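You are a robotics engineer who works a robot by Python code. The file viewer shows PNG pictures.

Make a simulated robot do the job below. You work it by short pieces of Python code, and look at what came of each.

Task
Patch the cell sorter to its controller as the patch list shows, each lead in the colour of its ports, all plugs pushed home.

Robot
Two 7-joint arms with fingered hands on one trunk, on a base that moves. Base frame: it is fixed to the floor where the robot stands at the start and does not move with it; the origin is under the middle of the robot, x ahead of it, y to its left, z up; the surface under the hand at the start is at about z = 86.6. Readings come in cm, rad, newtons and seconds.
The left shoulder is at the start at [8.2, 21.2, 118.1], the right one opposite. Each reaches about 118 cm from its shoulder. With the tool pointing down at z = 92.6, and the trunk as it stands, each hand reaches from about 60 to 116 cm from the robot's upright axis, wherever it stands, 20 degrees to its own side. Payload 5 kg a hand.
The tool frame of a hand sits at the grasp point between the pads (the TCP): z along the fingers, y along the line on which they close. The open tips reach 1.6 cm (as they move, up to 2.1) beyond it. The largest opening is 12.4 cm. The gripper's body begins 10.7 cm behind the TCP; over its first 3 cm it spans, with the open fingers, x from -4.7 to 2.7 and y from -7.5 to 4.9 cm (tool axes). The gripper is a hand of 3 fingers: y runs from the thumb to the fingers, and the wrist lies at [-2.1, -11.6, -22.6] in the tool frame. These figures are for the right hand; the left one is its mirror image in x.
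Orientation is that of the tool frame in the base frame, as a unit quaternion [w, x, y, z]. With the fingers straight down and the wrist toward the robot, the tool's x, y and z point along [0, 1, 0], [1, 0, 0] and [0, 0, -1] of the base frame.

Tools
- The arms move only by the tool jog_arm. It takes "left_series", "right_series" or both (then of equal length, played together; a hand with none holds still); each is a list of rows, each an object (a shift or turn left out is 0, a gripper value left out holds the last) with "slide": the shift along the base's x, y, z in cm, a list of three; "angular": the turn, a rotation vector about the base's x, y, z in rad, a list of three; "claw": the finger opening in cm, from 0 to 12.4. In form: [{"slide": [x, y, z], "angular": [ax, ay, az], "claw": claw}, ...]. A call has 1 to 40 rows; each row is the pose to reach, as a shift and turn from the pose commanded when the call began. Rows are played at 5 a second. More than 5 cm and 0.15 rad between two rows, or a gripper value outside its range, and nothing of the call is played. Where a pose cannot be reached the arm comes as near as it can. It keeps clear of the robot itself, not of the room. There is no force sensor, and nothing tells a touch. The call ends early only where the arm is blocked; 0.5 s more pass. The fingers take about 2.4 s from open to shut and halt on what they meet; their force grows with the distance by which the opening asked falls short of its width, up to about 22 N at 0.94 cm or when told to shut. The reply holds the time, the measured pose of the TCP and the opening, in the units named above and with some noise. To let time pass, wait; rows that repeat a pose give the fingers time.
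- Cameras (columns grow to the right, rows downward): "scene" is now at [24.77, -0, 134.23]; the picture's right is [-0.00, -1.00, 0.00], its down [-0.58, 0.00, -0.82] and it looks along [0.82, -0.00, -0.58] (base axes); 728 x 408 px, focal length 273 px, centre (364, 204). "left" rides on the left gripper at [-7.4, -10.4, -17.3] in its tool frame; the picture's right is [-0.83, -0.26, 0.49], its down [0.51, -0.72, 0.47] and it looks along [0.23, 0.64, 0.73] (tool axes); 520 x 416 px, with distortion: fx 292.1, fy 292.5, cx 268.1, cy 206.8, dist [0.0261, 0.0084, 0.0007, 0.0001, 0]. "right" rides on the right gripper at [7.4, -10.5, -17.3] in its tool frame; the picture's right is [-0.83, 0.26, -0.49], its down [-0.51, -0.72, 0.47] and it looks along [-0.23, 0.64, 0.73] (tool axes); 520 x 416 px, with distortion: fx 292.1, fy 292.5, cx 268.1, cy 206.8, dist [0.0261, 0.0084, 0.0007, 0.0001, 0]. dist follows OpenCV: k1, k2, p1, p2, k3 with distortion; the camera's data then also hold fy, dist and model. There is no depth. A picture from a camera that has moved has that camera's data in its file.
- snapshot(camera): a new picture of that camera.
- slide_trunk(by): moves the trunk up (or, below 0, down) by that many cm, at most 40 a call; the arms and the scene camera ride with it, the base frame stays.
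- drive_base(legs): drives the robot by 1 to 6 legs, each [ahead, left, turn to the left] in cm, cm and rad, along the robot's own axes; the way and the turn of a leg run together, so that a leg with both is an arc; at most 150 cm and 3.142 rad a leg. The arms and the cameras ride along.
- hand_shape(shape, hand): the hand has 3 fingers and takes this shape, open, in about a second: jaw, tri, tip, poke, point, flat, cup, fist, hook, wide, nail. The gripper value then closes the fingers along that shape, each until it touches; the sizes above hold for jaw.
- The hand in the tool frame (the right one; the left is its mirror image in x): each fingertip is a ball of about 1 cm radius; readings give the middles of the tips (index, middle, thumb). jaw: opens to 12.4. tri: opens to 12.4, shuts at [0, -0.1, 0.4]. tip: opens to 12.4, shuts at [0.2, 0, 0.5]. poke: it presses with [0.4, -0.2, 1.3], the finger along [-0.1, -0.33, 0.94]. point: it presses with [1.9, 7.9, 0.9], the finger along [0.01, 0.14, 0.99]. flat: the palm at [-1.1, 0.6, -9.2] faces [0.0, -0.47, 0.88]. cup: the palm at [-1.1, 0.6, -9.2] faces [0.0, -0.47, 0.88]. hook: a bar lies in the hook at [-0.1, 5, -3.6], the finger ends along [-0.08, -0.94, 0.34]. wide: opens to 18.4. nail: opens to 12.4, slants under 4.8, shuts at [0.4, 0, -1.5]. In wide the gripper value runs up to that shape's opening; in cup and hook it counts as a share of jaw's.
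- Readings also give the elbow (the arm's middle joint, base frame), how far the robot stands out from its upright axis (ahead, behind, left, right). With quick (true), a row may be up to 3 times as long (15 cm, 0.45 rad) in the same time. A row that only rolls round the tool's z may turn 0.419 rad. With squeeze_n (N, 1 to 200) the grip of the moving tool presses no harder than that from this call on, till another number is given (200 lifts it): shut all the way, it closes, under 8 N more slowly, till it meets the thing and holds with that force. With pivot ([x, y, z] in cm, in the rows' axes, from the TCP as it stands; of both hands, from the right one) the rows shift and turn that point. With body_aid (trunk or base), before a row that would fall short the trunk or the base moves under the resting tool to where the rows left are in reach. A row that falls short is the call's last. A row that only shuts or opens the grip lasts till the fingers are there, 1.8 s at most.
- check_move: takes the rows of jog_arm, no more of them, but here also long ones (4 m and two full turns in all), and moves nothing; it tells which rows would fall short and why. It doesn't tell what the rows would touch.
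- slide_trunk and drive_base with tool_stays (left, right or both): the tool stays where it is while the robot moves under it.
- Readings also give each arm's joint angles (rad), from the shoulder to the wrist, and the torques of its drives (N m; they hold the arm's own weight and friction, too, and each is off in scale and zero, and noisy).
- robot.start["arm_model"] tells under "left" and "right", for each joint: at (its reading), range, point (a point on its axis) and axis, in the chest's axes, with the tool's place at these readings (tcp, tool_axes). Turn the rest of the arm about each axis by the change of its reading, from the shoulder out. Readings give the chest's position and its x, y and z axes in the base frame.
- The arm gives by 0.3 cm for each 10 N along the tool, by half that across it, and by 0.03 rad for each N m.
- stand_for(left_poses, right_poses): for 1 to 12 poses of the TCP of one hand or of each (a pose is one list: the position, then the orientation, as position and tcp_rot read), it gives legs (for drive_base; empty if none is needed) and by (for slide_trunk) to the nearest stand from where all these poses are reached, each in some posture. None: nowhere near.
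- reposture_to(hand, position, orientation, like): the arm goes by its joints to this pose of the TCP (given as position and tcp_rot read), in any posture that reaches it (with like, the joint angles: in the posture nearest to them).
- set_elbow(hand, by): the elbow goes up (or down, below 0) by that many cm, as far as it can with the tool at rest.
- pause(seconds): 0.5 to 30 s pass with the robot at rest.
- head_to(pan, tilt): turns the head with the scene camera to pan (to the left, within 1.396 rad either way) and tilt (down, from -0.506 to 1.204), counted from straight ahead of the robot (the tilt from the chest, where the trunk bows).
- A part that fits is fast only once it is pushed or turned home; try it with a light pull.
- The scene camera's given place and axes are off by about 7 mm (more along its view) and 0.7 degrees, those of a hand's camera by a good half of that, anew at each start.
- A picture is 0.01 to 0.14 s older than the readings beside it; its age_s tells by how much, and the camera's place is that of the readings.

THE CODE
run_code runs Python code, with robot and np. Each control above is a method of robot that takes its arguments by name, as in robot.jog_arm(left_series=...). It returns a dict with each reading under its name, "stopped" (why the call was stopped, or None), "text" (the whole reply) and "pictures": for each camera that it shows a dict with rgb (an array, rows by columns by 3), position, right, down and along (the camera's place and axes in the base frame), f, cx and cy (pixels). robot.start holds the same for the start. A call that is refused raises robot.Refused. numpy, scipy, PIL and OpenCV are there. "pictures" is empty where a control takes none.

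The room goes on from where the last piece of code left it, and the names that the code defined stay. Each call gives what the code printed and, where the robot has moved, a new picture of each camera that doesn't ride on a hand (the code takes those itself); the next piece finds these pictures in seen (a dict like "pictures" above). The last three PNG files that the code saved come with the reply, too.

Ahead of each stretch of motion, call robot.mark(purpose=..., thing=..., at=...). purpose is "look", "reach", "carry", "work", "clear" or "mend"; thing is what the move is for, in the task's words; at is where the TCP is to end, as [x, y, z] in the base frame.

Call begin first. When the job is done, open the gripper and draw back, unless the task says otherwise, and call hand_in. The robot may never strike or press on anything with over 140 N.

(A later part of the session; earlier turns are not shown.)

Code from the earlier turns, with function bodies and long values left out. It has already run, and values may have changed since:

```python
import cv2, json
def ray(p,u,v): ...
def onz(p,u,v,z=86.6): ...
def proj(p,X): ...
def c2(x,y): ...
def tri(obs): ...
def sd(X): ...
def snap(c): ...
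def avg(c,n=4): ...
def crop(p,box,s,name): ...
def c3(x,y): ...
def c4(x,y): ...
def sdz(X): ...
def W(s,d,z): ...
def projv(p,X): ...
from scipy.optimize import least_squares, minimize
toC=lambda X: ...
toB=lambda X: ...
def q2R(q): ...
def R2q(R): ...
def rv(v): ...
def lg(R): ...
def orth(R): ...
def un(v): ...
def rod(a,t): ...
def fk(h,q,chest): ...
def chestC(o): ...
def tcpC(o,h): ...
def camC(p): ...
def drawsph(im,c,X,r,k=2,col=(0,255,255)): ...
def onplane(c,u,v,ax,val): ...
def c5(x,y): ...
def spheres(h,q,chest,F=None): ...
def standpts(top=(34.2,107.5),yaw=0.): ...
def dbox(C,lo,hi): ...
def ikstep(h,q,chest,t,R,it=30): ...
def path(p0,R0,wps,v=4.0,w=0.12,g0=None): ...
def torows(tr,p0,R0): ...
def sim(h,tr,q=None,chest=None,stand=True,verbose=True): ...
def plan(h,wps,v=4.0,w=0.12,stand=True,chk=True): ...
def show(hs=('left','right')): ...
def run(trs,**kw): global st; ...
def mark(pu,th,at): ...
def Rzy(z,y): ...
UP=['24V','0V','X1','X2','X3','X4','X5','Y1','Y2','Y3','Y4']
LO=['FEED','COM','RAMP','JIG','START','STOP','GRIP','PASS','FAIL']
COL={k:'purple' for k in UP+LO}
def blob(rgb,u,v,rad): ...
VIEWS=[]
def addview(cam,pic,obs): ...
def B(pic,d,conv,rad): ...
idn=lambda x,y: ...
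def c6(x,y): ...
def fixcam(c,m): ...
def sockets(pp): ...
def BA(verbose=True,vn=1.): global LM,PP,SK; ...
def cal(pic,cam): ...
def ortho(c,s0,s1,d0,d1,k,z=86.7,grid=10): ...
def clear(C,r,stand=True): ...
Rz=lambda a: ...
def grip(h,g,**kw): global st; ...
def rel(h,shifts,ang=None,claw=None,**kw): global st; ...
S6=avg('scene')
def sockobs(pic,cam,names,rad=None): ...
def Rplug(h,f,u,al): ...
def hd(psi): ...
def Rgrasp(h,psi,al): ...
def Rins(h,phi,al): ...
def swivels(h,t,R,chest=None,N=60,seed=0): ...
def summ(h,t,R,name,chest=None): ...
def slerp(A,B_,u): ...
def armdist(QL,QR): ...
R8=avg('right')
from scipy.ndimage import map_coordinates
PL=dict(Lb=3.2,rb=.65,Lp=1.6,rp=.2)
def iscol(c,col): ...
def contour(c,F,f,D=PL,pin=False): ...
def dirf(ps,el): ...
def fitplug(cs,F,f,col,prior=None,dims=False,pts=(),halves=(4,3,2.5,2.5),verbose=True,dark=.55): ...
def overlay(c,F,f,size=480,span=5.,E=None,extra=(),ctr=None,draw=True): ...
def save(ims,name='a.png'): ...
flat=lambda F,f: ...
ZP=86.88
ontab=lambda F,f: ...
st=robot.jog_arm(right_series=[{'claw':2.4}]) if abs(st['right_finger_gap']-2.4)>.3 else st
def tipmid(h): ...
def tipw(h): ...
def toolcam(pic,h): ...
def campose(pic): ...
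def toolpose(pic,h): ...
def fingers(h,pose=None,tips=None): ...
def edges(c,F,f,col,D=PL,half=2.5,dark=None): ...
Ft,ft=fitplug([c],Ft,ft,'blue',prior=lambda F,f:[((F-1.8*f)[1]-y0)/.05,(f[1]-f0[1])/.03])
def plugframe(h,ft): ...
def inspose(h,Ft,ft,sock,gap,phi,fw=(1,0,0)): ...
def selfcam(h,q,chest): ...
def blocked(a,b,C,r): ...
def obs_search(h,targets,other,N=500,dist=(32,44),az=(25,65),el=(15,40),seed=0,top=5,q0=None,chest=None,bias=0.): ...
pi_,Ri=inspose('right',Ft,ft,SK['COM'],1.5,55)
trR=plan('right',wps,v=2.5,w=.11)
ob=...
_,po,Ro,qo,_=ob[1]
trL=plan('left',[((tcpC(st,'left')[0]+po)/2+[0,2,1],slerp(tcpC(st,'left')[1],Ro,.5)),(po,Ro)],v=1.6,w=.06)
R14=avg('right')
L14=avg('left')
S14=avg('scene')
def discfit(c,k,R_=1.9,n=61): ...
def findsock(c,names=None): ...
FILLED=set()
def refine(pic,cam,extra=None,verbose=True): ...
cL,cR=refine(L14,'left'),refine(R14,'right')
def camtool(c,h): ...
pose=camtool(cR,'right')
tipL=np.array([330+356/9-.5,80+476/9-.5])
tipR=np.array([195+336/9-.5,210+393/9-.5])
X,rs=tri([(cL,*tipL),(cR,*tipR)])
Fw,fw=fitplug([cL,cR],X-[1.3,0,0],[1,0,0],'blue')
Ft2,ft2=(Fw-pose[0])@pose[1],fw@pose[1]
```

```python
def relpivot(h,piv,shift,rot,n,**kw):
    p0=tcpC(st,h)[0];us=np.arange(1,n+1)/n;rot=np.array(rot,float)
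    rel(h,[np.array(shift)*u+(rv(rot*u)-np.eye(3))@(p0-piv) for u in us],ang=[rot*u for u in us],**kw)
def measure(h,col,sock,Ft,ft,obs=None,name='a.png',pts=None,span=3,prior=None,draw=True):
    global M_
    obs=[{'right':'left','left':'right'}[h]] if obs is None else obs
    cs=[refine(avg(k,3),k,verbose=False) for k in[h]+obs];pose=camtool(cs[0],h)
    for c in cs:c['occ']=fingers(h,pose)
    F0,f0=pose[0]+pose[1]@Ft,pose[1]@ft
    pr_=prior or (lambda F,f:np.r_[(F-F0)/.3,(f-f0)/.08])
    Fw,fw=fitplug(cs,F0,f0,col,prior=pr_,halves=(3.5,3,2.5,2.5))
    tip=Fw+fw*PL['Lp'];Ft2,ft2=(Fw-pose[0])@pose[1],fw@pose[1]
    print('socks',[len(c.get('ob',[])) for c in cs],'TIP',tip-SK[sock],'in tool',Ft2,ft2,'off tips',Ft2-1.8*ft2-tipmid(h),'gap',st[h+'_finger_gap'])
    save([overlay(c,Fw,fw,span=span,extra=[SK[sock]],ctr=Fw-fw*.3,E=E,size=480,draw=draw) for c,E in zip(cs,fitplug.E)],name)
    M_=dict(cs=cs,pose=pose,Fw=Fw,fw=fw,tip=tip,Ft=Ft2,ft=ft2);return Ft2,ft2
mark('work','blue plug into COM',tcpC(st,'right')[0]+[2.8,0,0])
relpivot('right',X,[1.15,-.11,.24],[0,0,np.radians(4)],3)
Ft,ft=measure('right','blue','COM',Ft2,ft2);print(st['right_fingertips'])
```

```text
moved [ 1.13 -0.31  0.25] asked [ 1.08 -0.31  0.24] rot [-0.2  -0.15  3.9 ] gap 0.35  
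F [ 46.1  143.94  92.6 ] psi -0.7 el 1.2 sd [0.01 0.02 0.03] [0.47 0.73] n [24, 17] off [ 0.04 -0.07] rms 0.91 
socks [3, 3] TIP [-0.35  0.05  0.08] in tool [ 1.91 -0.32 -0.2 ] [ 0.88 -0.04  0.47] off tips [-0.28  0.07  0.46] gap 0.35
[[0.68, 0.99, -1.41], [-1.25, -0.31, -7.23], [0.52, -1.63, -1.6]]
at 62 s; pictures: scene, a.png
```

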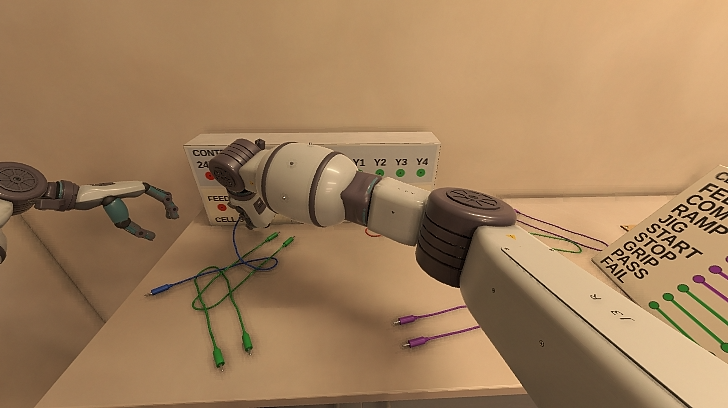

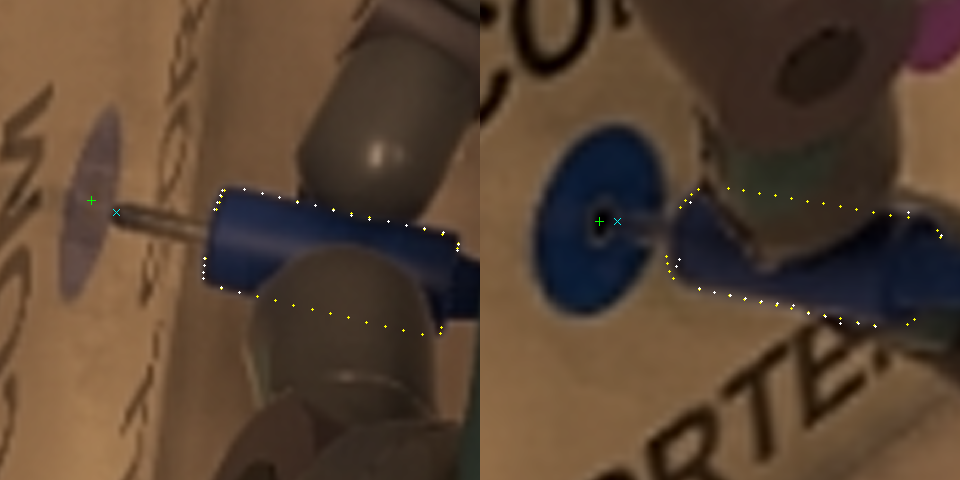

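```python
t0=np.array(st['right_joint torques'])
rel('right',[[.2,-.05,-.07],[.5,-.05,-.07],[.8,-.05,-.07],[1.0,-.05,-.07]])
print(np.array(st['right_joint torques'])-t0)
Ft,ft=measure('right','blue','COM',Ft,ft)
```

```text
moved [ 0.78 -0.08 -0.05] asked [ 1.   -0.05 -0.07] rot [ 0.09 -0.03 -0.17] gap 0.4  
[ 1.32  2.    0.02 -1.93 -0.46 -0.4   0.1 ]
F [ 46.84 143.91  92.57] psi -1.7 el 1.7 sd [0.01 0.02 0.03] [0.48 0.74] n [22, 13] off [-0.06  0.1 ] rms 0.46 
socks [3, 3] TIP [ 0.38 -0.01  0.06] in tool [ 1.83 -0.33 -0.29] [ 0.89 -0.04  0.45] off tips [-0.29  0.03  0.37] gap 0.4
at 63 s; pictures: scene, a.png
```

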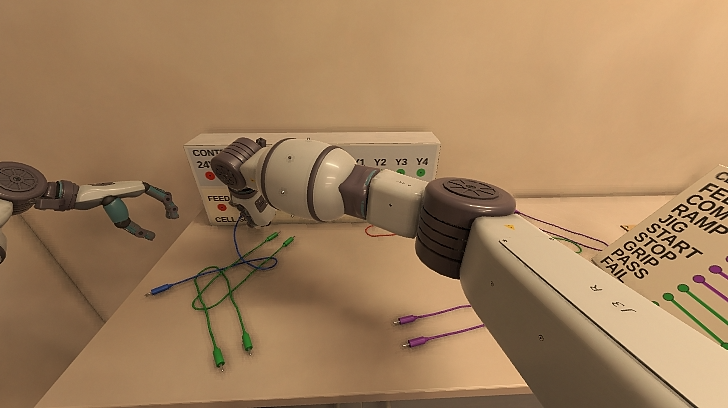

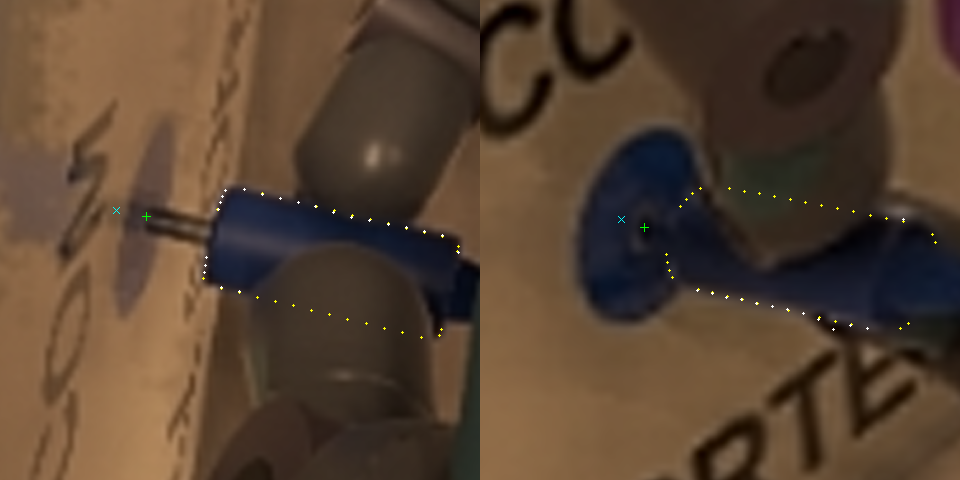

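```python
rel('right',[[.3,0,0],[.6,0,0],[.9,0,0],[1.1,0,0]])
print(np.array(st['right_joint torques'])-t0)
Ft,ft=measure('right','blue','COM',Ft,ft)
```

```text
moved [ 0.83 -0.07 -0.01] asked [1.1 0.  0. ] rot [-0.13  0.12 -0.09] gap 0.31  
[ 4.87  4.39  0.38 -3.26 -1.7  -1.96  0.23]
F [ 47.32 143.96  92.46] psi 0.1 el 1.0 sd [0.01 0.02 0.03] [0.48 0.76] n [21, 18] off [-0.21  0.05] rms 0.62 
socks [2, 3] TIP [ 0.86  0.08 -0.07] in tool [ 1.53 -0.21 -0.33] [ 0.88 -0.05  0.48] off tips [-0.54  0.01  0.3 ] gap 0.31
at 64 s; pictures: scene, a.png
```

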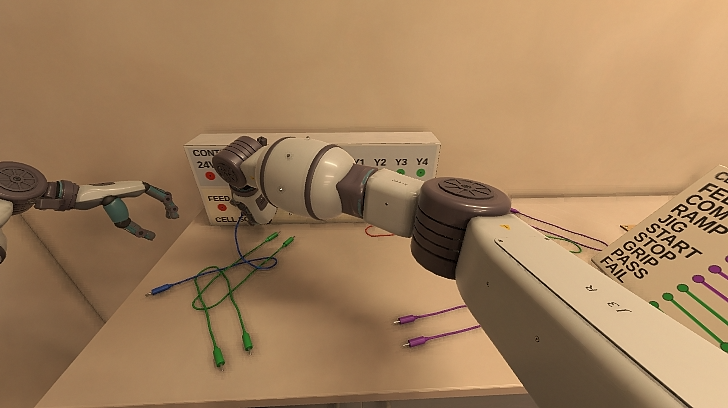

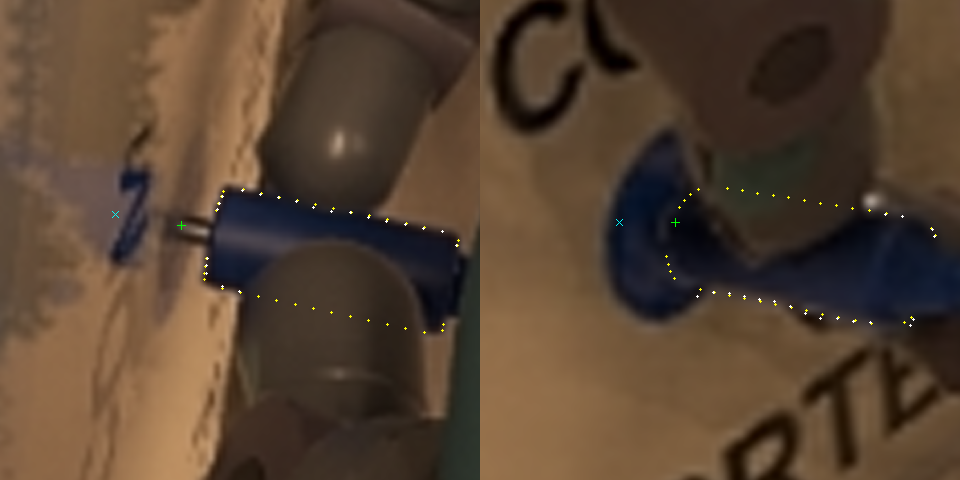

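```python
rel('right',[[0,0,0],[.25,0,0],[.5,0,0],[.65,0,0]],claw=[0,0,0,0],squeeze_n=200)
print(np.array(st['right_joint torques'])-t0,st['right_fingertips'])
Ft,ft=measure('right','blue','COM',Ft,ft)
```

```text
moved [-0.03  0.08  0.04] asked [0.65 0.   0.  ] rot [ 0.48  1.14 -1.21] gap 0.36  
[13.35  9.86  5.45 -7.35 -5.2  -5.72 -0.47] [[1.41, 1.11, -1.4], [-1.25, -0.31, -7.23], [0.39, -1.5, -1.67]]
F [ 47.39 143.99  92.43] psi 0.9 el 1.5 sd [0.01 0.02 0.03] [0.51 0.84] n [20, 17] off [-0.17 -0.14] rms 0.64 
socks [1, 3] TIP [ 0.93  0.13 -0.09] in tool [ 1.6  -0.27 -0.29] [ 0.87 -0.09  0.49] off tips [-0.86  0.09  0.36] gap 0.36
at 65 s; pictures: scene, a.png
```

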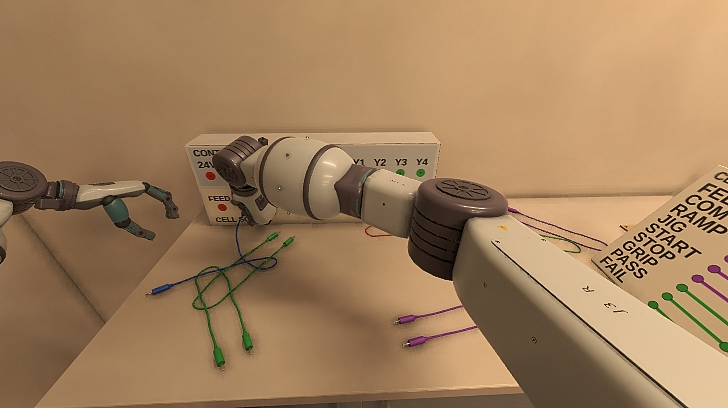

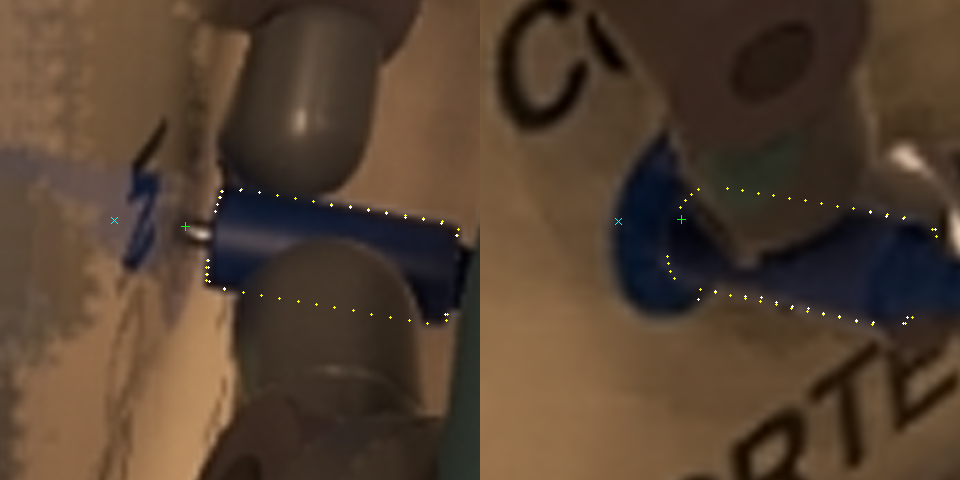

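```python
def wrench(h,dt,at=None):
    t,R,P,A=fk(h,st[h+'_joint angles'],chestC(st));at=t+R@[.4,-.2,-1.3] if at is None else at
    J=np.cross(A,at-P)/100;w=1/np.array([1.2,1.2,.8,.8,.25,.25,.12])
    Fv=np.linalg.lstsq(J*w[:,None],dt*w,rcond=None)[0];return Fv,dt-J@Fv
for dt in([1.32,2.,0.02,-1.93,-0.46,-0.4,0.1],[4.87,4.39,0.38,-3.26,-1.7,-1.96,0.23],[13.35,9.86,5.45,-7.35,-5.2,-5.72,-0.47]): print(wrench('right',np.array(dt)))
cR,cL=M_['cs'];print(cR['position'],M_['pose'][0])
save([cv2.resize(x['rgb'],None,fx=1.5,fy=1.5,interpolation=cv2.INTER_CUBIC) for x in(cL,cR)],'a.png')
g=lambda im:(255*(im/255.)**.6).astype(np.uint8)
save([g(overlay(c,M_['Fw'],M_['fw'],span=sp,ctr=SK['COM']-[.5,0,0],size=700,draw=False)) for c,sp in((cL,5),(cR,2.5))],'b.png')
```

```text
(array([ 3.94,  0.3 , -0.18]), array([ 0.46,  0.27, -0.14, -0.37,  0.19, -0.06,  0.02]))
(array([12.63,  3.69,  0.71]), array([ 1.11,  1.28, -1.11,  0.56,  0.19, -0.19,  0.08]))
(array([33.27, 12.46,  5.78]), array([ 0.27,  4.28, -0.65,  1.31, -0.2 , -0.06, -0.77]))
[ 44.57 135.41 110.99] [ 46.13 144.73  91.68]
at 65 s; pictures: a.png, b.png
```

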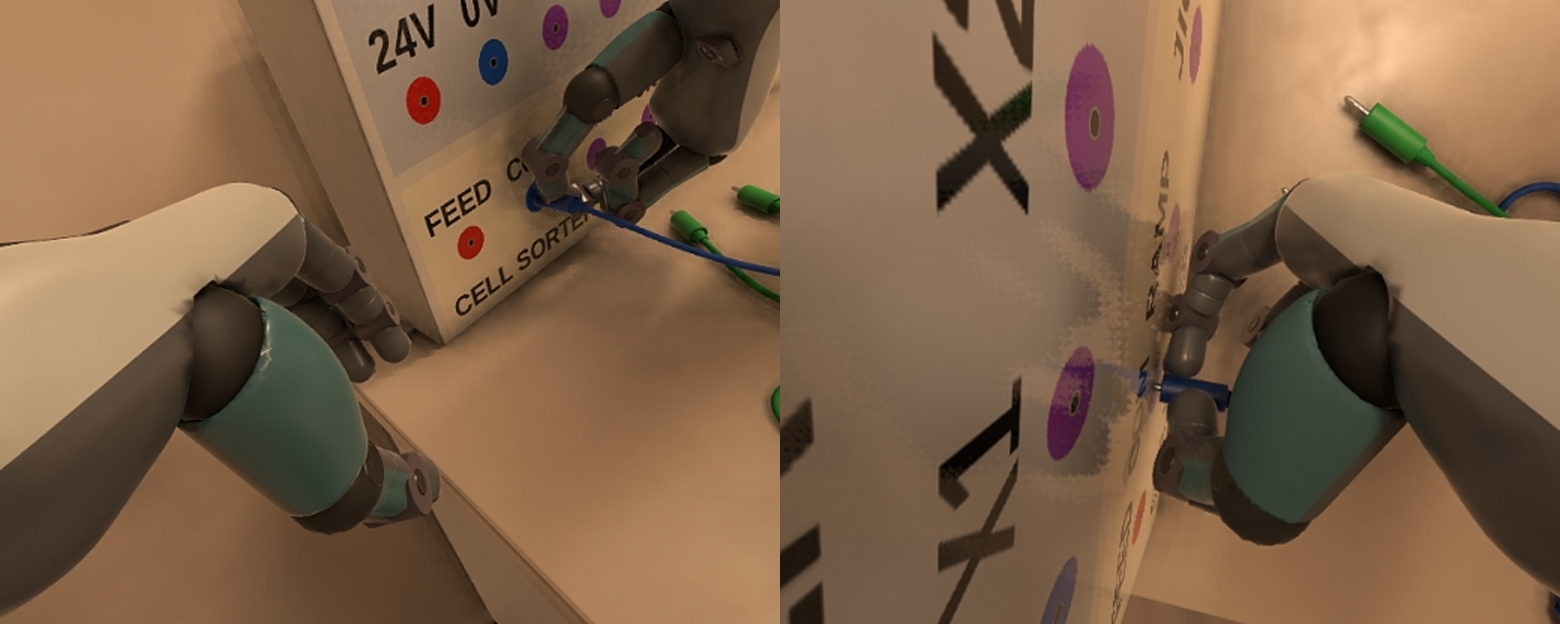

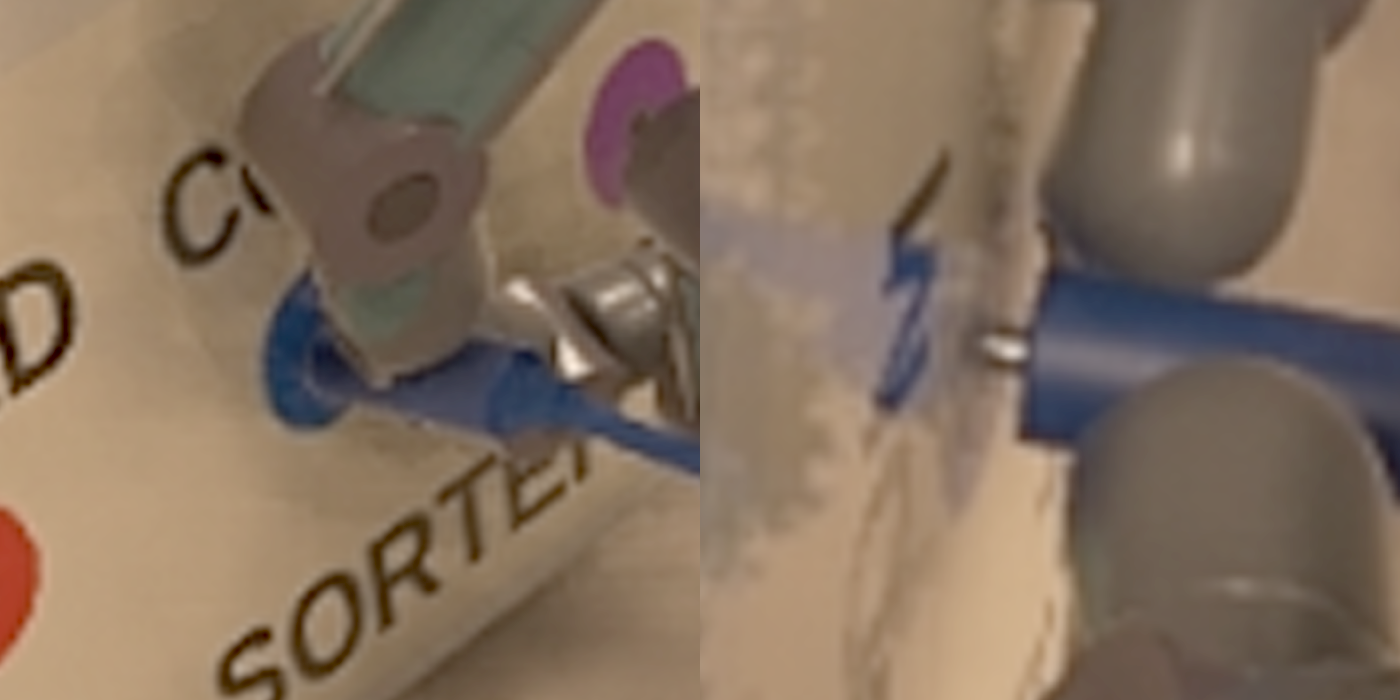

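```python
rel('right',[[-.3,-.06,-.03],[-.6,-.12,-.06]],squeeze_n=20)
print(wrench('right',np.array(st['right_joint torques'])-t0),st['right_fingertips'])
Ft,ft=measure('right','blue','COM',Ft,ft)
```

```text
moved [ 0.35 -0.09  0.06] asked [-0.6  -0.12 -0.06] rot [-0.22 -0.93  0.84] gap 0.31  
(array([ 3.52,  0.07, -3.2 ]), array([ 2.06,  0.16, -1.67,  0.09,  0.13, -0.09,  0.02])) [[0.91, 1.1, -1.28], [-1.25, -0.31, -7.23], [0.04, -1.43, -1.69]]
F [ 47.44 143.94  92.46] psi 2.6 el 0.7 sd [0.01 0.02 0.03] [0.54 0.75] n [19, 19] off [-0.15 -0.01] rms 0.68 
socks [3, 3] TIP [ 0.98  0.12 -0.08] in tool [ 1.21 -0.24 -0.38] [ 0.85 -0.08  0.52] off tips [-0.8   0.06  0.18] gap 0.31
at 66 s; pictures: scene, a.png
```

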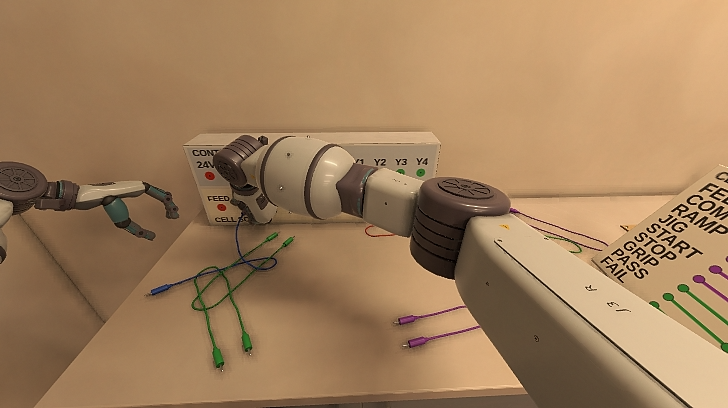

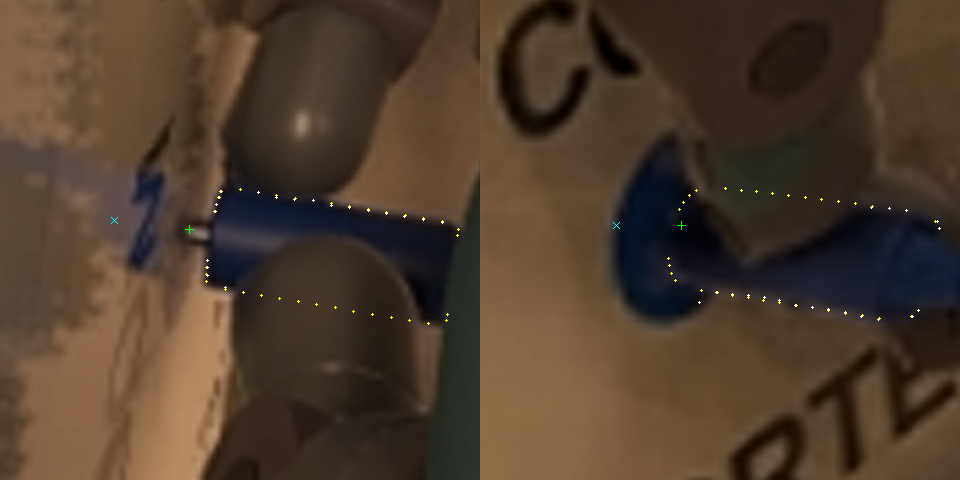

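```python
rel('right',[[-.2,0,.03],[-.4,0,.05]])
print(wrench('right',np.array(st['right_joint torques'])-t0),st['right_fingertips'])
Ft,ft=measure('right','blue','COM',Ft,ft)
```

```text
moved [-0.15 -0.05  0.  ] asked [-0.4   0.    0.05] rot [-0.22  0.08  0.7 ] gap 0.31  
(array([-2.46, -0.69, -2.45]), array([ 1.8 ,  0.01, -1.16, -0.45,  0.18, -0.05, -0.04])) [[0.91, 1.1, -1.28], [-1.25, -0.31, -7.23], [0.22, -1.47, -1.67]]
F [ 47.42 143.97  92.43] psi 3.2 el -0.3 sd [0.01 0.02 0.03] [0.55 0.76] n [18, 17] off [-0.23 -0.08] rms 0.68 
socks [2, 3] TIP [ 0.96  0.17 -0.13] in tool [ 1.34 -0.21 -0.22] [ 0.85 -0.06  0.53] off tips [-0.75  0.08  0.31] gap 0.31
at 67 s; pictures: scene, a.png
```

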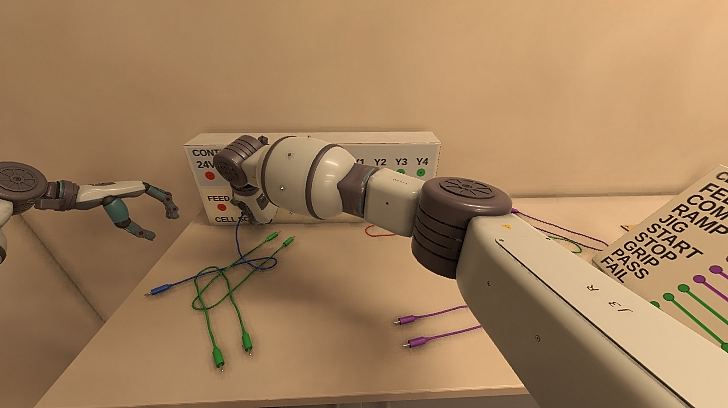

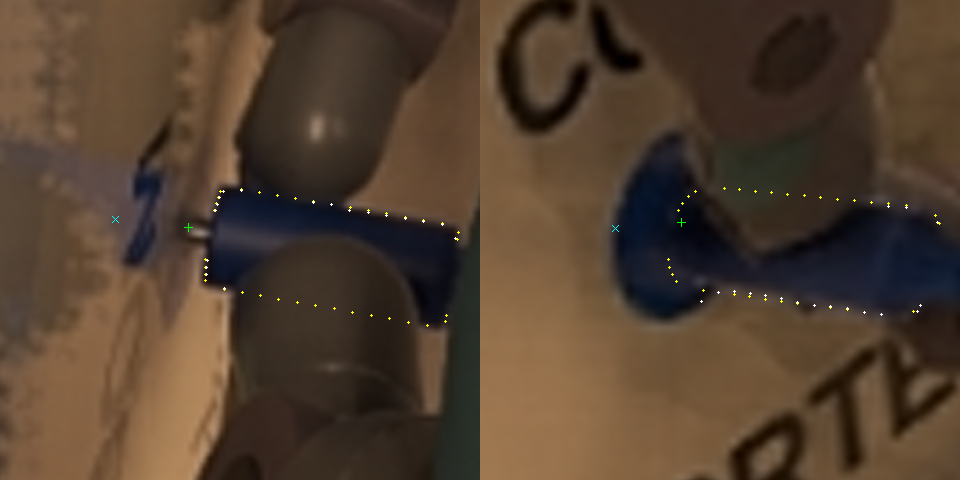

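```python
rel('right',[[-.15,0,.03],[-.3,0,.05]])
print(wrench('right',np.array(st['right_joint torques'])-t0),st['right_fingertips'])
Ft,ft=measure('right','blue','COM',Ft,ft)
```

```text
moved [-0.25 -0.18 -0.15] asked [-0.3   0.    0.05] rot [ 0.07 -0.12  0.15] gap 0.3  
(array([-6.04, -0.75, -2.22]), array([ 1.55, -0.32, -0.83, -0.71,  0.15,  0.01, -0.09])) [[0.89, 1.05, -1.34], [-1.25, -0.31, -7.23], [0.26, -1.62, -1.67]]
F [ 47.41 143.99  92.46] psi 2.7 el -0.1 sd [0.01 0.02 0.03] [0.53 0.73] n [16, 18] off [-0.14 -0.03] rms 0.86 
socks [2, 3] TIP [ 0.95  0.18 -0.09] in tool [ 1.5  -0.26 -0.12] [ 0.85 -0.06  0.52] off tips [-0.61  0.13  0.45] gap 0.3
at 68 s; pictures: scene, a.png
```

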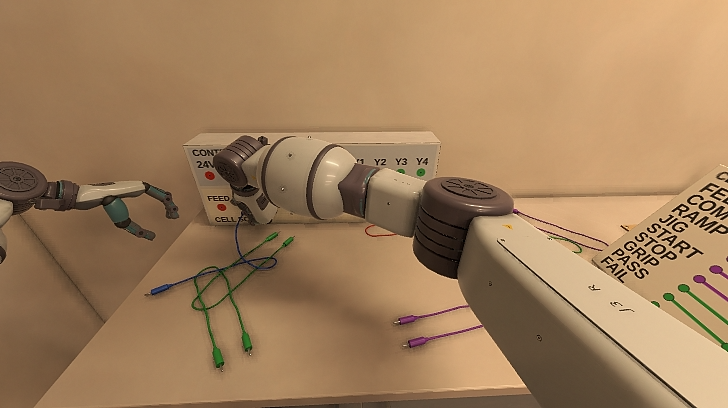

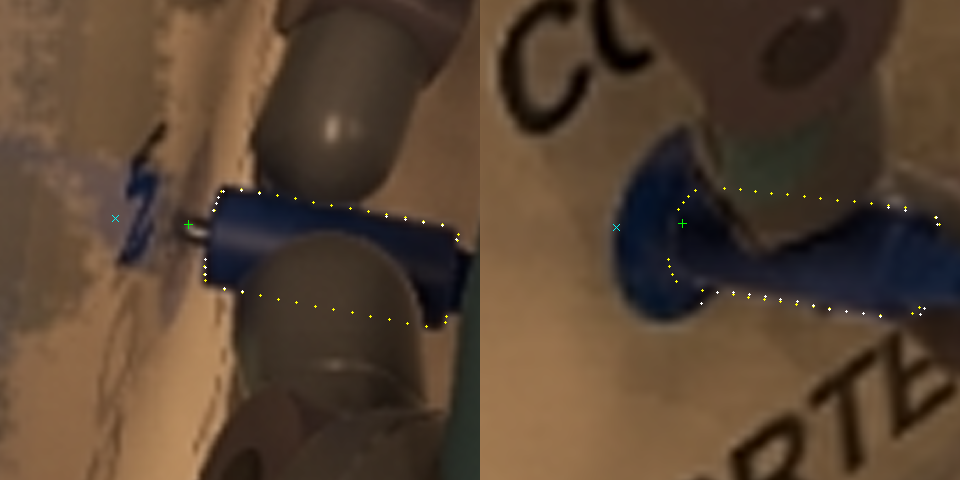

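```python
p0=tcpC(st,'right')[0];rot=np.array([0,0,np.radians(-1.8)]);cor=(rv(rot)-np.eye(3))@(p0-SK['COM'])+[0,-.08,.1]
rel('right',[cor*.5+[.3,0,0],cor+[.6,0,0],cor+[.9,0,0],cor+[1.2,0,0],cor+[1.35,0,0]],ang=[rot*.5]+[rot]*4)
print(wrench('right',np.array(st['right_joint torques'])-t0),st['right_fingertips'])
Ft,ft=measure('right','blue','COM',Ft,ft)
```

```text
moved [0.66 0.08 0.3 ] asked [ 1.37 -0.03  0.1 ] rot [-0.01 -0.06 -1.9 ] gap 0.39  
(array([15.02,  5.63,  1.01]), array([ 1.05,  1.26, -1.06,  0.56,  0.19, -0.19,  0.08])) [[0.89, 1.05, -1.34], [-1.25, -0.31, -7.23], [-0.12, -1.4, -1.74]]
F [ 48.42 143.97  92.43] psi 1.1 el -0.9 sd [0.02 0.02 0.03] [0.62 1.05] n [13, 17] off [-0.09 -0.02] rms 1.04 
socks [1, 3] TIP [ 1.97  0.12 -0.14] in tool [ 1.8  -0.24  0.22] [ 0.85 -0.05  0.53] off tips [-0.11  0.02  0.81] gap 0.39
at 69 s; pictures: scene, a.png
```

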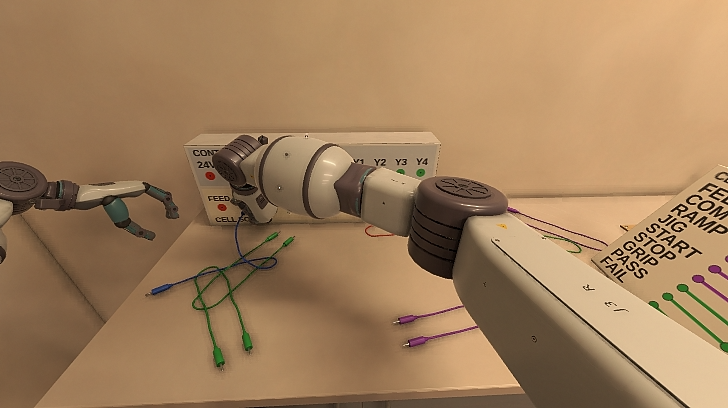

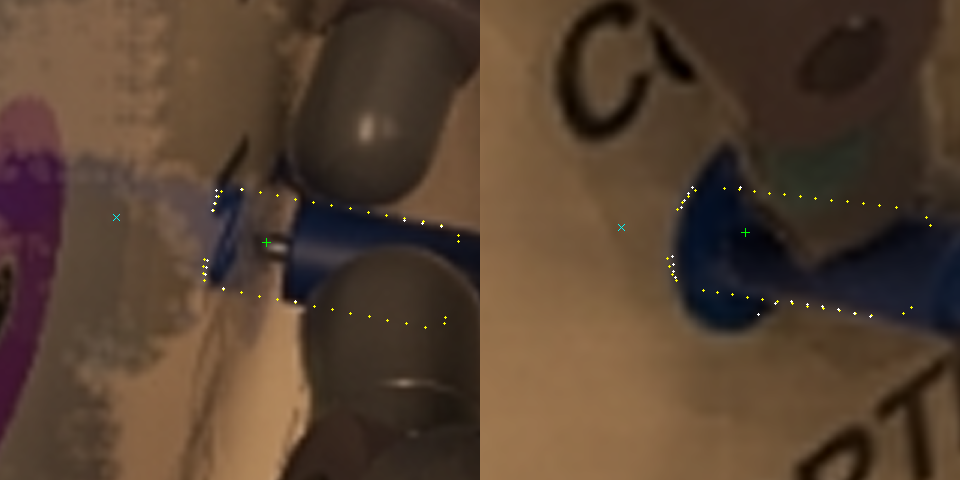

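```python
mark('clear','blue plug in COM',tcpC(st,'right')[0]-[2.2,0,0])
rel('right',[[-.3,0,0],[-.5,0,0]])
grip('right',2.2)
rel('right',[[-.7,0,0],[-1.5,0,0],[-2.2,0,0]])
t0=np.array(st['right_joint torques'])
cs=[refine(avg(k),k) for k in('right','left')];pose=camtool(cs[0],'right')
for c in cs:c['occ']=fingers('right',pose)
Fw,fw=fitplug(cs,SK['COM']-[.35,-.08,.05],[1,0,0],'blue',halves=(2.5,2.5,2.5));print(Fw-SK['COM'],(Fw-pose[0])@pose[1],st['right_fingertips'])
save([g(overlay(c,Fw,fw,span=3,extra=[SK['COM']],ctr=Fw-fw*1,E=E,size=700)) for c,E in zip(cs,fitplug.E)])
```

```text
moved [-0.01  0.01  0.  ] asked [-0.5  0.   0. ] rot [-0.07 -0.25 -0.22] gap 0.39  
gap 2.45 [[0.48, 2.19, -1.34], [-1.31, -0.4, -5.8], [0.14, -2.24, -1.58]] None
moved [-2.23 -0.02  0.05] asked [-2.2  0.   0. ] rot [ 0.07 -0.12  0.15] gap 2.32  
right ['X1', 'X2'] shift [-0.14  0.   -0.01] [-0.01  0.05 -0.01] res 0.03
left ['24V', '0V', 'FEED'] shift [-0.02  0.01  0.05] [-0.05 -0.05  0.01] res 0.05
F [ 47.48 143.91  92.53] psi -0.4 el 1.3 sd [0.01 0.01 0.02] [0.48 0.81] n [32, 15] off [-0.03  0.02] rms 0.44 
[-0.3   0.04 -0.03] [ 2.91 -0.28  0.72] [[0.48, 2.19, -1.34], [-1.31, -0.45, -5.68], [0.33, -2.18, -1.67]]
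at 72 s; pictures: scene, a.png
```

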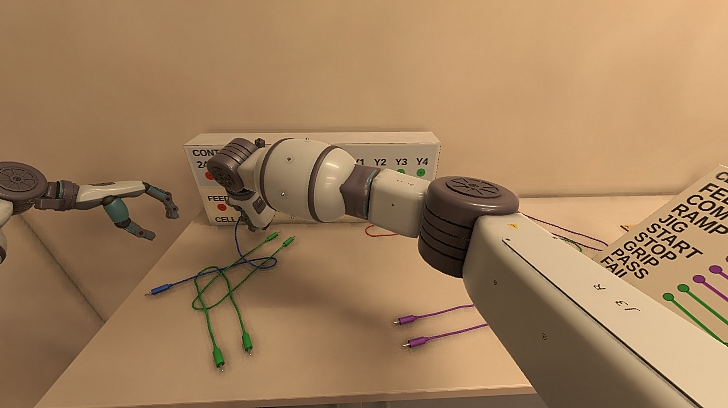

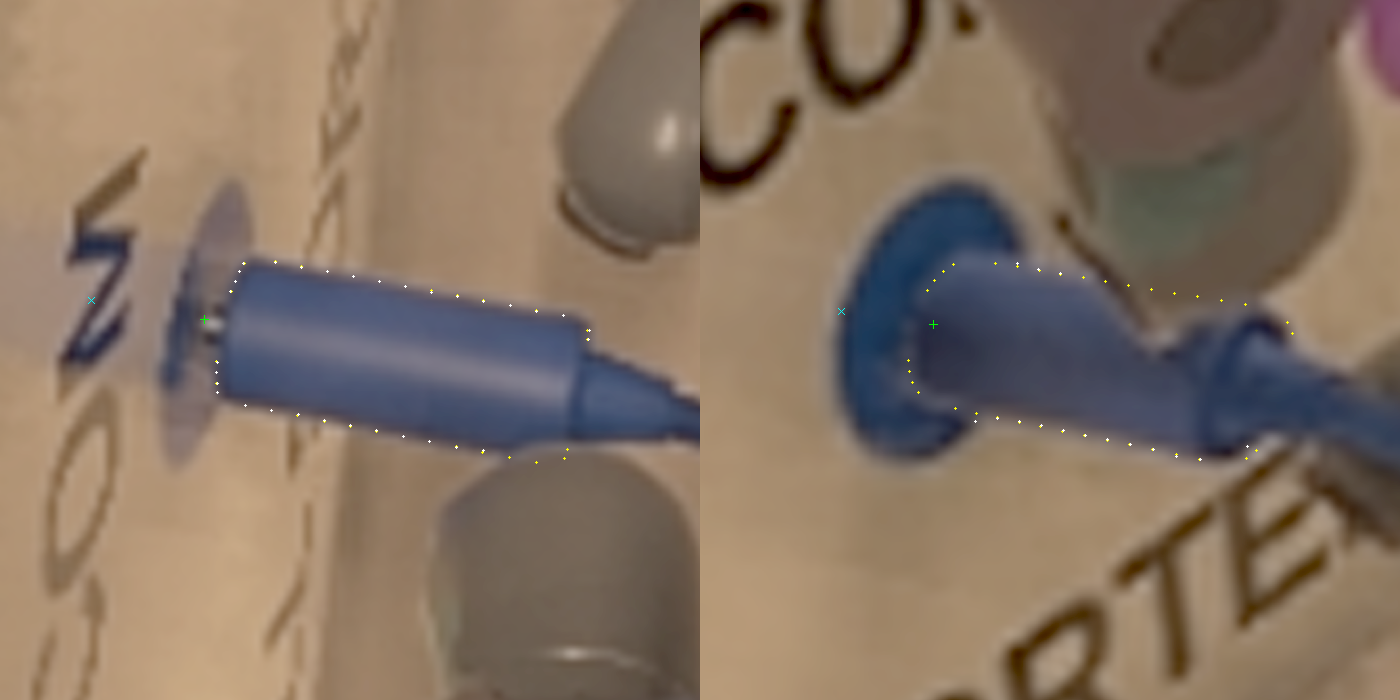

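```python
mark('work','blue plug in COM, press home',tcpC(st,'right')[0]+[.5,0,0])
rel('right',[[-.15,.33,-.23]],claw=[1.6])
grip('right',0,squeeze_n=20)
print(wrench('right',np.array(st['right_joint torques'])-t0))
rel('right',[[.3,0,0],[.6,0,0],[.9,0,0],[1.1,0,0]])
print(wrench('right',np.array(st['right_joint torques'])-t0))
cs=[refine(avg(k),k) for k in('right','left')];pose=camtool(cs[0],'right')
for c in cs:c['occ']=fingers('right',pose)
Fw,fw=fitplug(cs,Fw,fw,'blue',halves=(2.5,2.5,2.5));print(Fw-SK['COM'],(Fw-pose[0])@pose[1],st['right_fingertips'])
save([g(overlay(c,Fw,fw,span=3,extra=[SK['COM']],ctr=Fw-fw*1,E=E,size=700)) for c,E in zip(cs,fitplug.E)])
```

```text
moved [-0.08  0.29 -0.37] asked [-0.15  0.33 -0.23] rot [-0.03  0.09  0.03] gap 1.86  
gap 0.47 [[0.65, 1.14, -1.47], [-1.33, -0.4, -5.96], [0.27, -1.44, -1.64]] None
(array([ 0.56, -0.44, -0.08]), array([ 0.4 ,  0.27, -0.6 ,  0.56, -0.02, -0.07,  0.09]))
moved [ 0.19  0.08 -0.01] asked [1.1 0.  0. ] rot [0.09 0.03 0.05] gap 0.39  
(array([18.5 ,  5.16,  1.74]), array([-0.22,  2.25, -0.62,  1.69,  0.01, -0.26,  0.14]))
right ['X1', 'RAMP'] shift [-0.11 -0.09 -0.13] [ 0.05  0.04 -0.01] res 0.05
left ['24V', '0V', 'FEED'] shift [ 0.08 -0.2   0.03] [ 0.03 -0.    0.02] res 0.06
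F [ 47.64 143.92  92.55] psi -2.0 el 0.3 sd [1.61 0.05 0.03] [0.94 1.89] n [18, 10] off [-0.07  0.03] rms 0.39 
[-0.14  0.04 -0.  ] [ 3.14 -0.2   0.3 ] [[0.67, 1.17, -1.43], [-1.23, -0.3, -6.79], [0.18, -1.23, -1.74]]
at 75 s; pictures: scene, a.png
```

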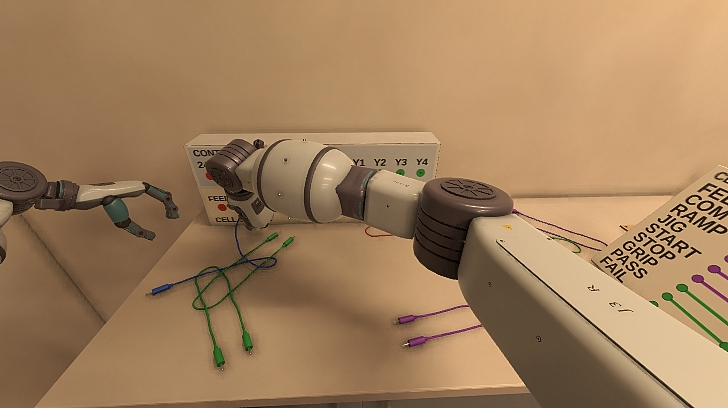

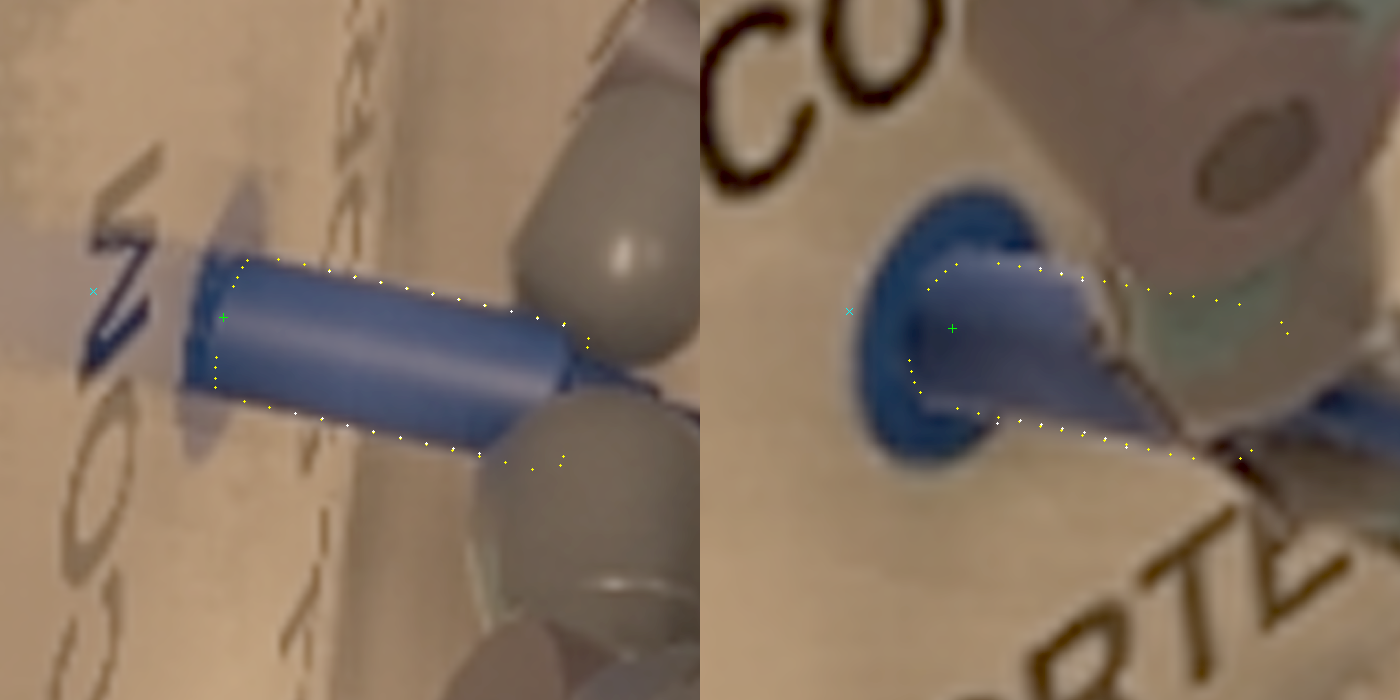

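```python
FILLED.add('COM')
def seat(sock,cs,col=None,name=None,size=480):
    """gap between a plugged body and the panel, from its rear edge"""
    col=col or COL[sock];best=None
    for g0 in(0,.3):
        F,f=fitplug(cs,SK[sock]-[g0,0,0],[1,0,0],col,halves=(2.5,2.5),verbose=False,prior=lambda F,f:np.r_[(F-SK[sock])[1:]/.05,f[1:]/.02])
        kinds=contour(cs[0],F,f)[2];nr=sum(kinds[i]==2 for e_ in fitplug.E for i,_,_ in e_)
        if best is None or nr>best[0]:best=(nr,F,f,fitplug.E)
    nr,F,f,E=best;print(sock,'gap %.2f'%(SK[sock]-F)[0],'rear edge pts',nr)
    return [g(overlay(c,F,f,span=2.6,extra=[SK[sock]],ctr=F-f*1.3,E=e_,size=size)) for c,e_ in zip(cs,E)]
mark('clear','blue plug in COM',tcpC(st,'right')[0]-5*tcpC(st,'right')[1][:,2])
rel('right',[[-.4,0,0],[-.8,0,0]]);grip('right',2.4)
cs=[refine(avg(k),k) for k in('right','left')];pose=camtool(cs[0],'right')
for c in cs:c['occ']=fingers('right',pose)
ims=seat('COM',cs)
cS=cal(avg('scene'),'scene');F,f=fitplug([cS],np.array([22.5,157.8,ZP]),hd(115),'blue',prior=ontab);save(ims+[overlay(cS,F,f,span=8)])
psi=np.degrees(np.arctan2(f[1],f[0]));Rb=Rgrasp('right',psi,30);hov=F-2.35*f+[0,0,7]-Rb@[.35,-.15,-1.5]
p_,R_=tcpC(st,'right')
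tr=plan('right',[(p_-4.5*R_[:,2],R_),([33,146,101],slerp(R_,Rb,.4)),(hov+[1,-1,2.5],slerp(R_,Rb,.92)),(hov,Rb)],v=3)
```

```text
moved [-0.08 -0.2  -0.1 ] asked [-0.8  0.   0. ] rot [ 0.06  0.   -0.06] gap 0.31  
gap 2.43 [[0.5, 2.23, -1.4], [-1.28, -0.36, -5.82], [0.25, -2.45, -1.6]] None
right ['X1', 'RAMP'] shift [-0.08 -0.06 -0.05] [ 0.08  0.   -0.03] res 0.05
left ['24V', '0V', 'FEED'] shift [-0.02 -0.04  0.12] [ 0.01 -0.02 -0.04] res 0.07
COM gap -0.00 rear edge pts 4
F [ 22.35 157.29  86.88] psi 122.5 el 0.0 sd [0.05 0.04 0.02] [1.77 0.57] n [33] off [0.03] rms 0.15 
right rows 21 err 0.000 lim 0.36 q [ 2.15 -0.03 -1.77  1.43 -1.84  0.62 -1.92] elbow [ 10.57  96.14 118.96] {'table': (5.6, 0, 13), 'panel': (4.0, 0, 15)}
  check: every row is in reach
right fingertips at the last pose, as now bent (base frame): [[188.6, 47.3, 93.9], [184.7, 45.1, 96.9], [184.3, 49.0, 94.0]]
at 77 s; pictures: scene, a.png
```

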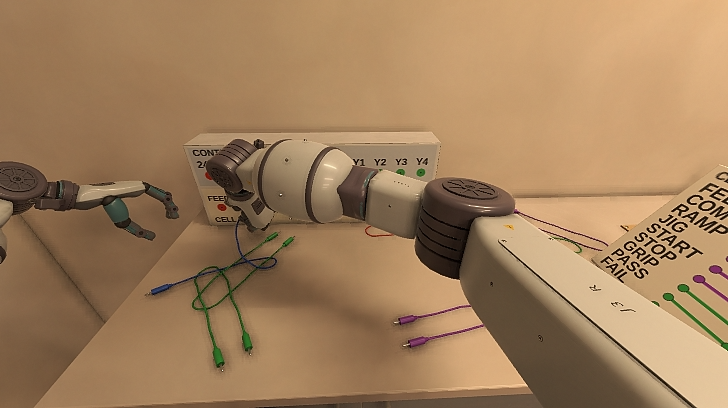

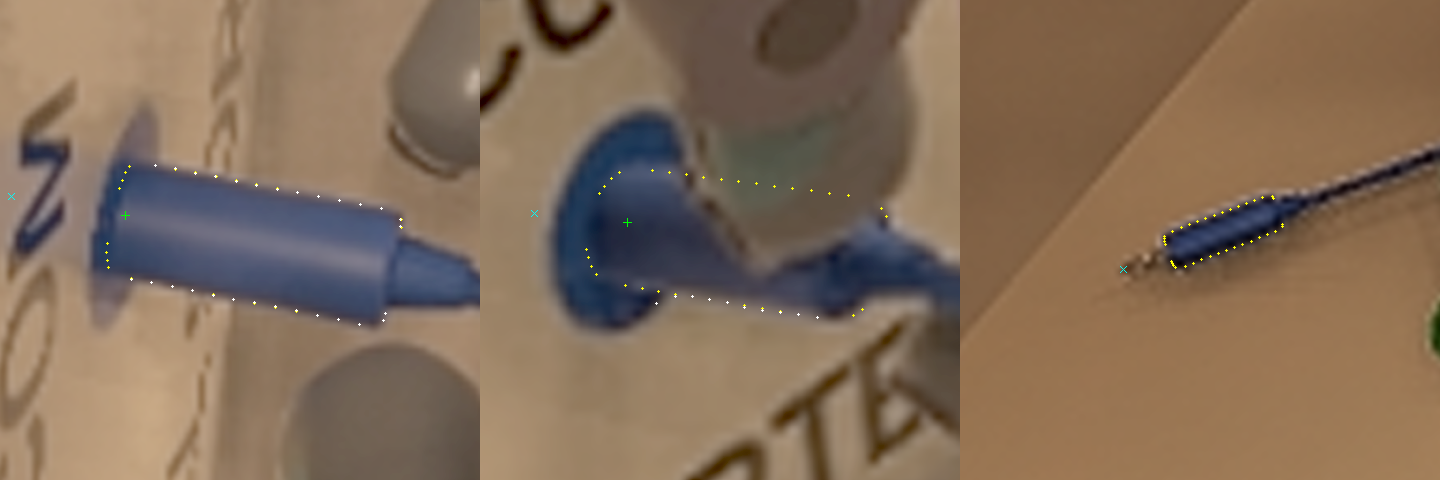

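```python
TIPM={'right':np.array([.38,-.15,-1.5]),'left':np.array([-.38,-.15,-1.5])};BACK=2.3
def locate(h,col,F,f,others=()):
    c=cal(avg(h,3),h);c['occ']=fingers(h,camtool(c,h));cs=[c]+[cal(avg(k,3),k) for k in others]
    F,f=fitplug(cs,F,f,col,prior=ontab,halves=(6,5,4,3,2.5));return F,f,overlay(c,F,f,E=fitplug.E[0],span=5)
def goto(h,p,R,n=None,v=1.6,g_=None,last=(.5,.2)):
    """short straight move, counted from the camera's (finer) pose reading, slowing at the end"""
    p0,R0=toolpose(snap(h),h);d=p-p0;L=np.linalg.norm(d);w=lg(R@R0.T)
    N=max(1,int(np.ceil(max((L-sum(last))/v,np.linalg.norm(w)/.1))));us=list(np.linspace(0,1-sum(last)/L,N+1)[1:])+[1-last[1]/L,1]
    rel(h,[d*u for u in us],ang=[w*min(1,u/us[N-1]) for u in us],claw=None if g_ is None else [g_]*len(us))
def pick(h,col,F,f,al=30,back=None,zt=87.15):
    back=back or BACK;R=Rgrasp(h,np.degrees(np.arctan2(f[1],f[0])),al);P=F-back*f;P[2]=zt
    goto(h,P-R@TIPM[h],R)
    pose=toolpose(snap(h),h);print('tips off',pose[0]+pose[1]@TIPM[h]-P,st[h+'_fingertips'])
    grip(h,0,squeeze_n=5)
    c=cal(avg(h,3),h);pose=camtool(c,h);c['occ']=fingers(h,pose)
    F,f=fitplug([c],F,f,col,prior=ontab,halves=(6,5,4,3,2.5));Ft,ft=(F-pose[0])@pose[1],f@pose[1];print('in tool',Ft,ft,'back %.2f'%((Ft-TIPM[h])@ft))
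    return Ft,ft,overlay(c,F,f,E=fitplug.E[0],span=3.5)
def inhand(h,col,Ft,ft):
    c=toolcam(avg(h,3),h);c['occ']=fingers(h);y0=(Ft-BACK*ft)[1];f0=ft.copy()
    Ft,ft=fitplug([c],Ft,ft,col,prior=lambda F,f:[((F-BACK*f)[1]-y0)/.05,(f[1]-f0[1])/.03],halves=(5,4,3,2.5),verbose=False)
    print('in hand',Ft,ft,'back %.2f'%((Ft-TIPM[h])@ft),'n',len(fitplug.E[0]),'gap',st[h+'_finger_gap']);return Ft,ft,overlay(c,Ft,ft,E=fitplug.E[0],span=3.5)
print(armdist([np.array(st['left_joint angles'])],sim('right',tr,verbose=False)[0]))
mark('reach','blue lead, second plug',F-2.3*f)
run({'right':tr})
F,f,i0=locate('right','blue',F,f);save([i0])
```

```text
(np.float64(11.7), 20, (np.int64(14), np.int64(13)))
right miss [-0.06 -0.05 -0.22] rot [-0.09  0.16 -0.1 ]
right p [ 23.44 155.72  92.19] z [-0.27  0.42 -0.87] x [-0.46  0.73  0.5 ] gap 2.48 q [ 2.12 -0.03 -1.74  1.43 -1.86  0.65 -1.93] elb [ 10.42  96.03 117.81]
F [ 22.24 157.25  86.88] psi 123.3 el 0.0 sd [0.02 0.02 0.02] [1.52 0.57] n [11] off [0.04] rms 0.24
at 82 s; pictures: scene, a.png
```

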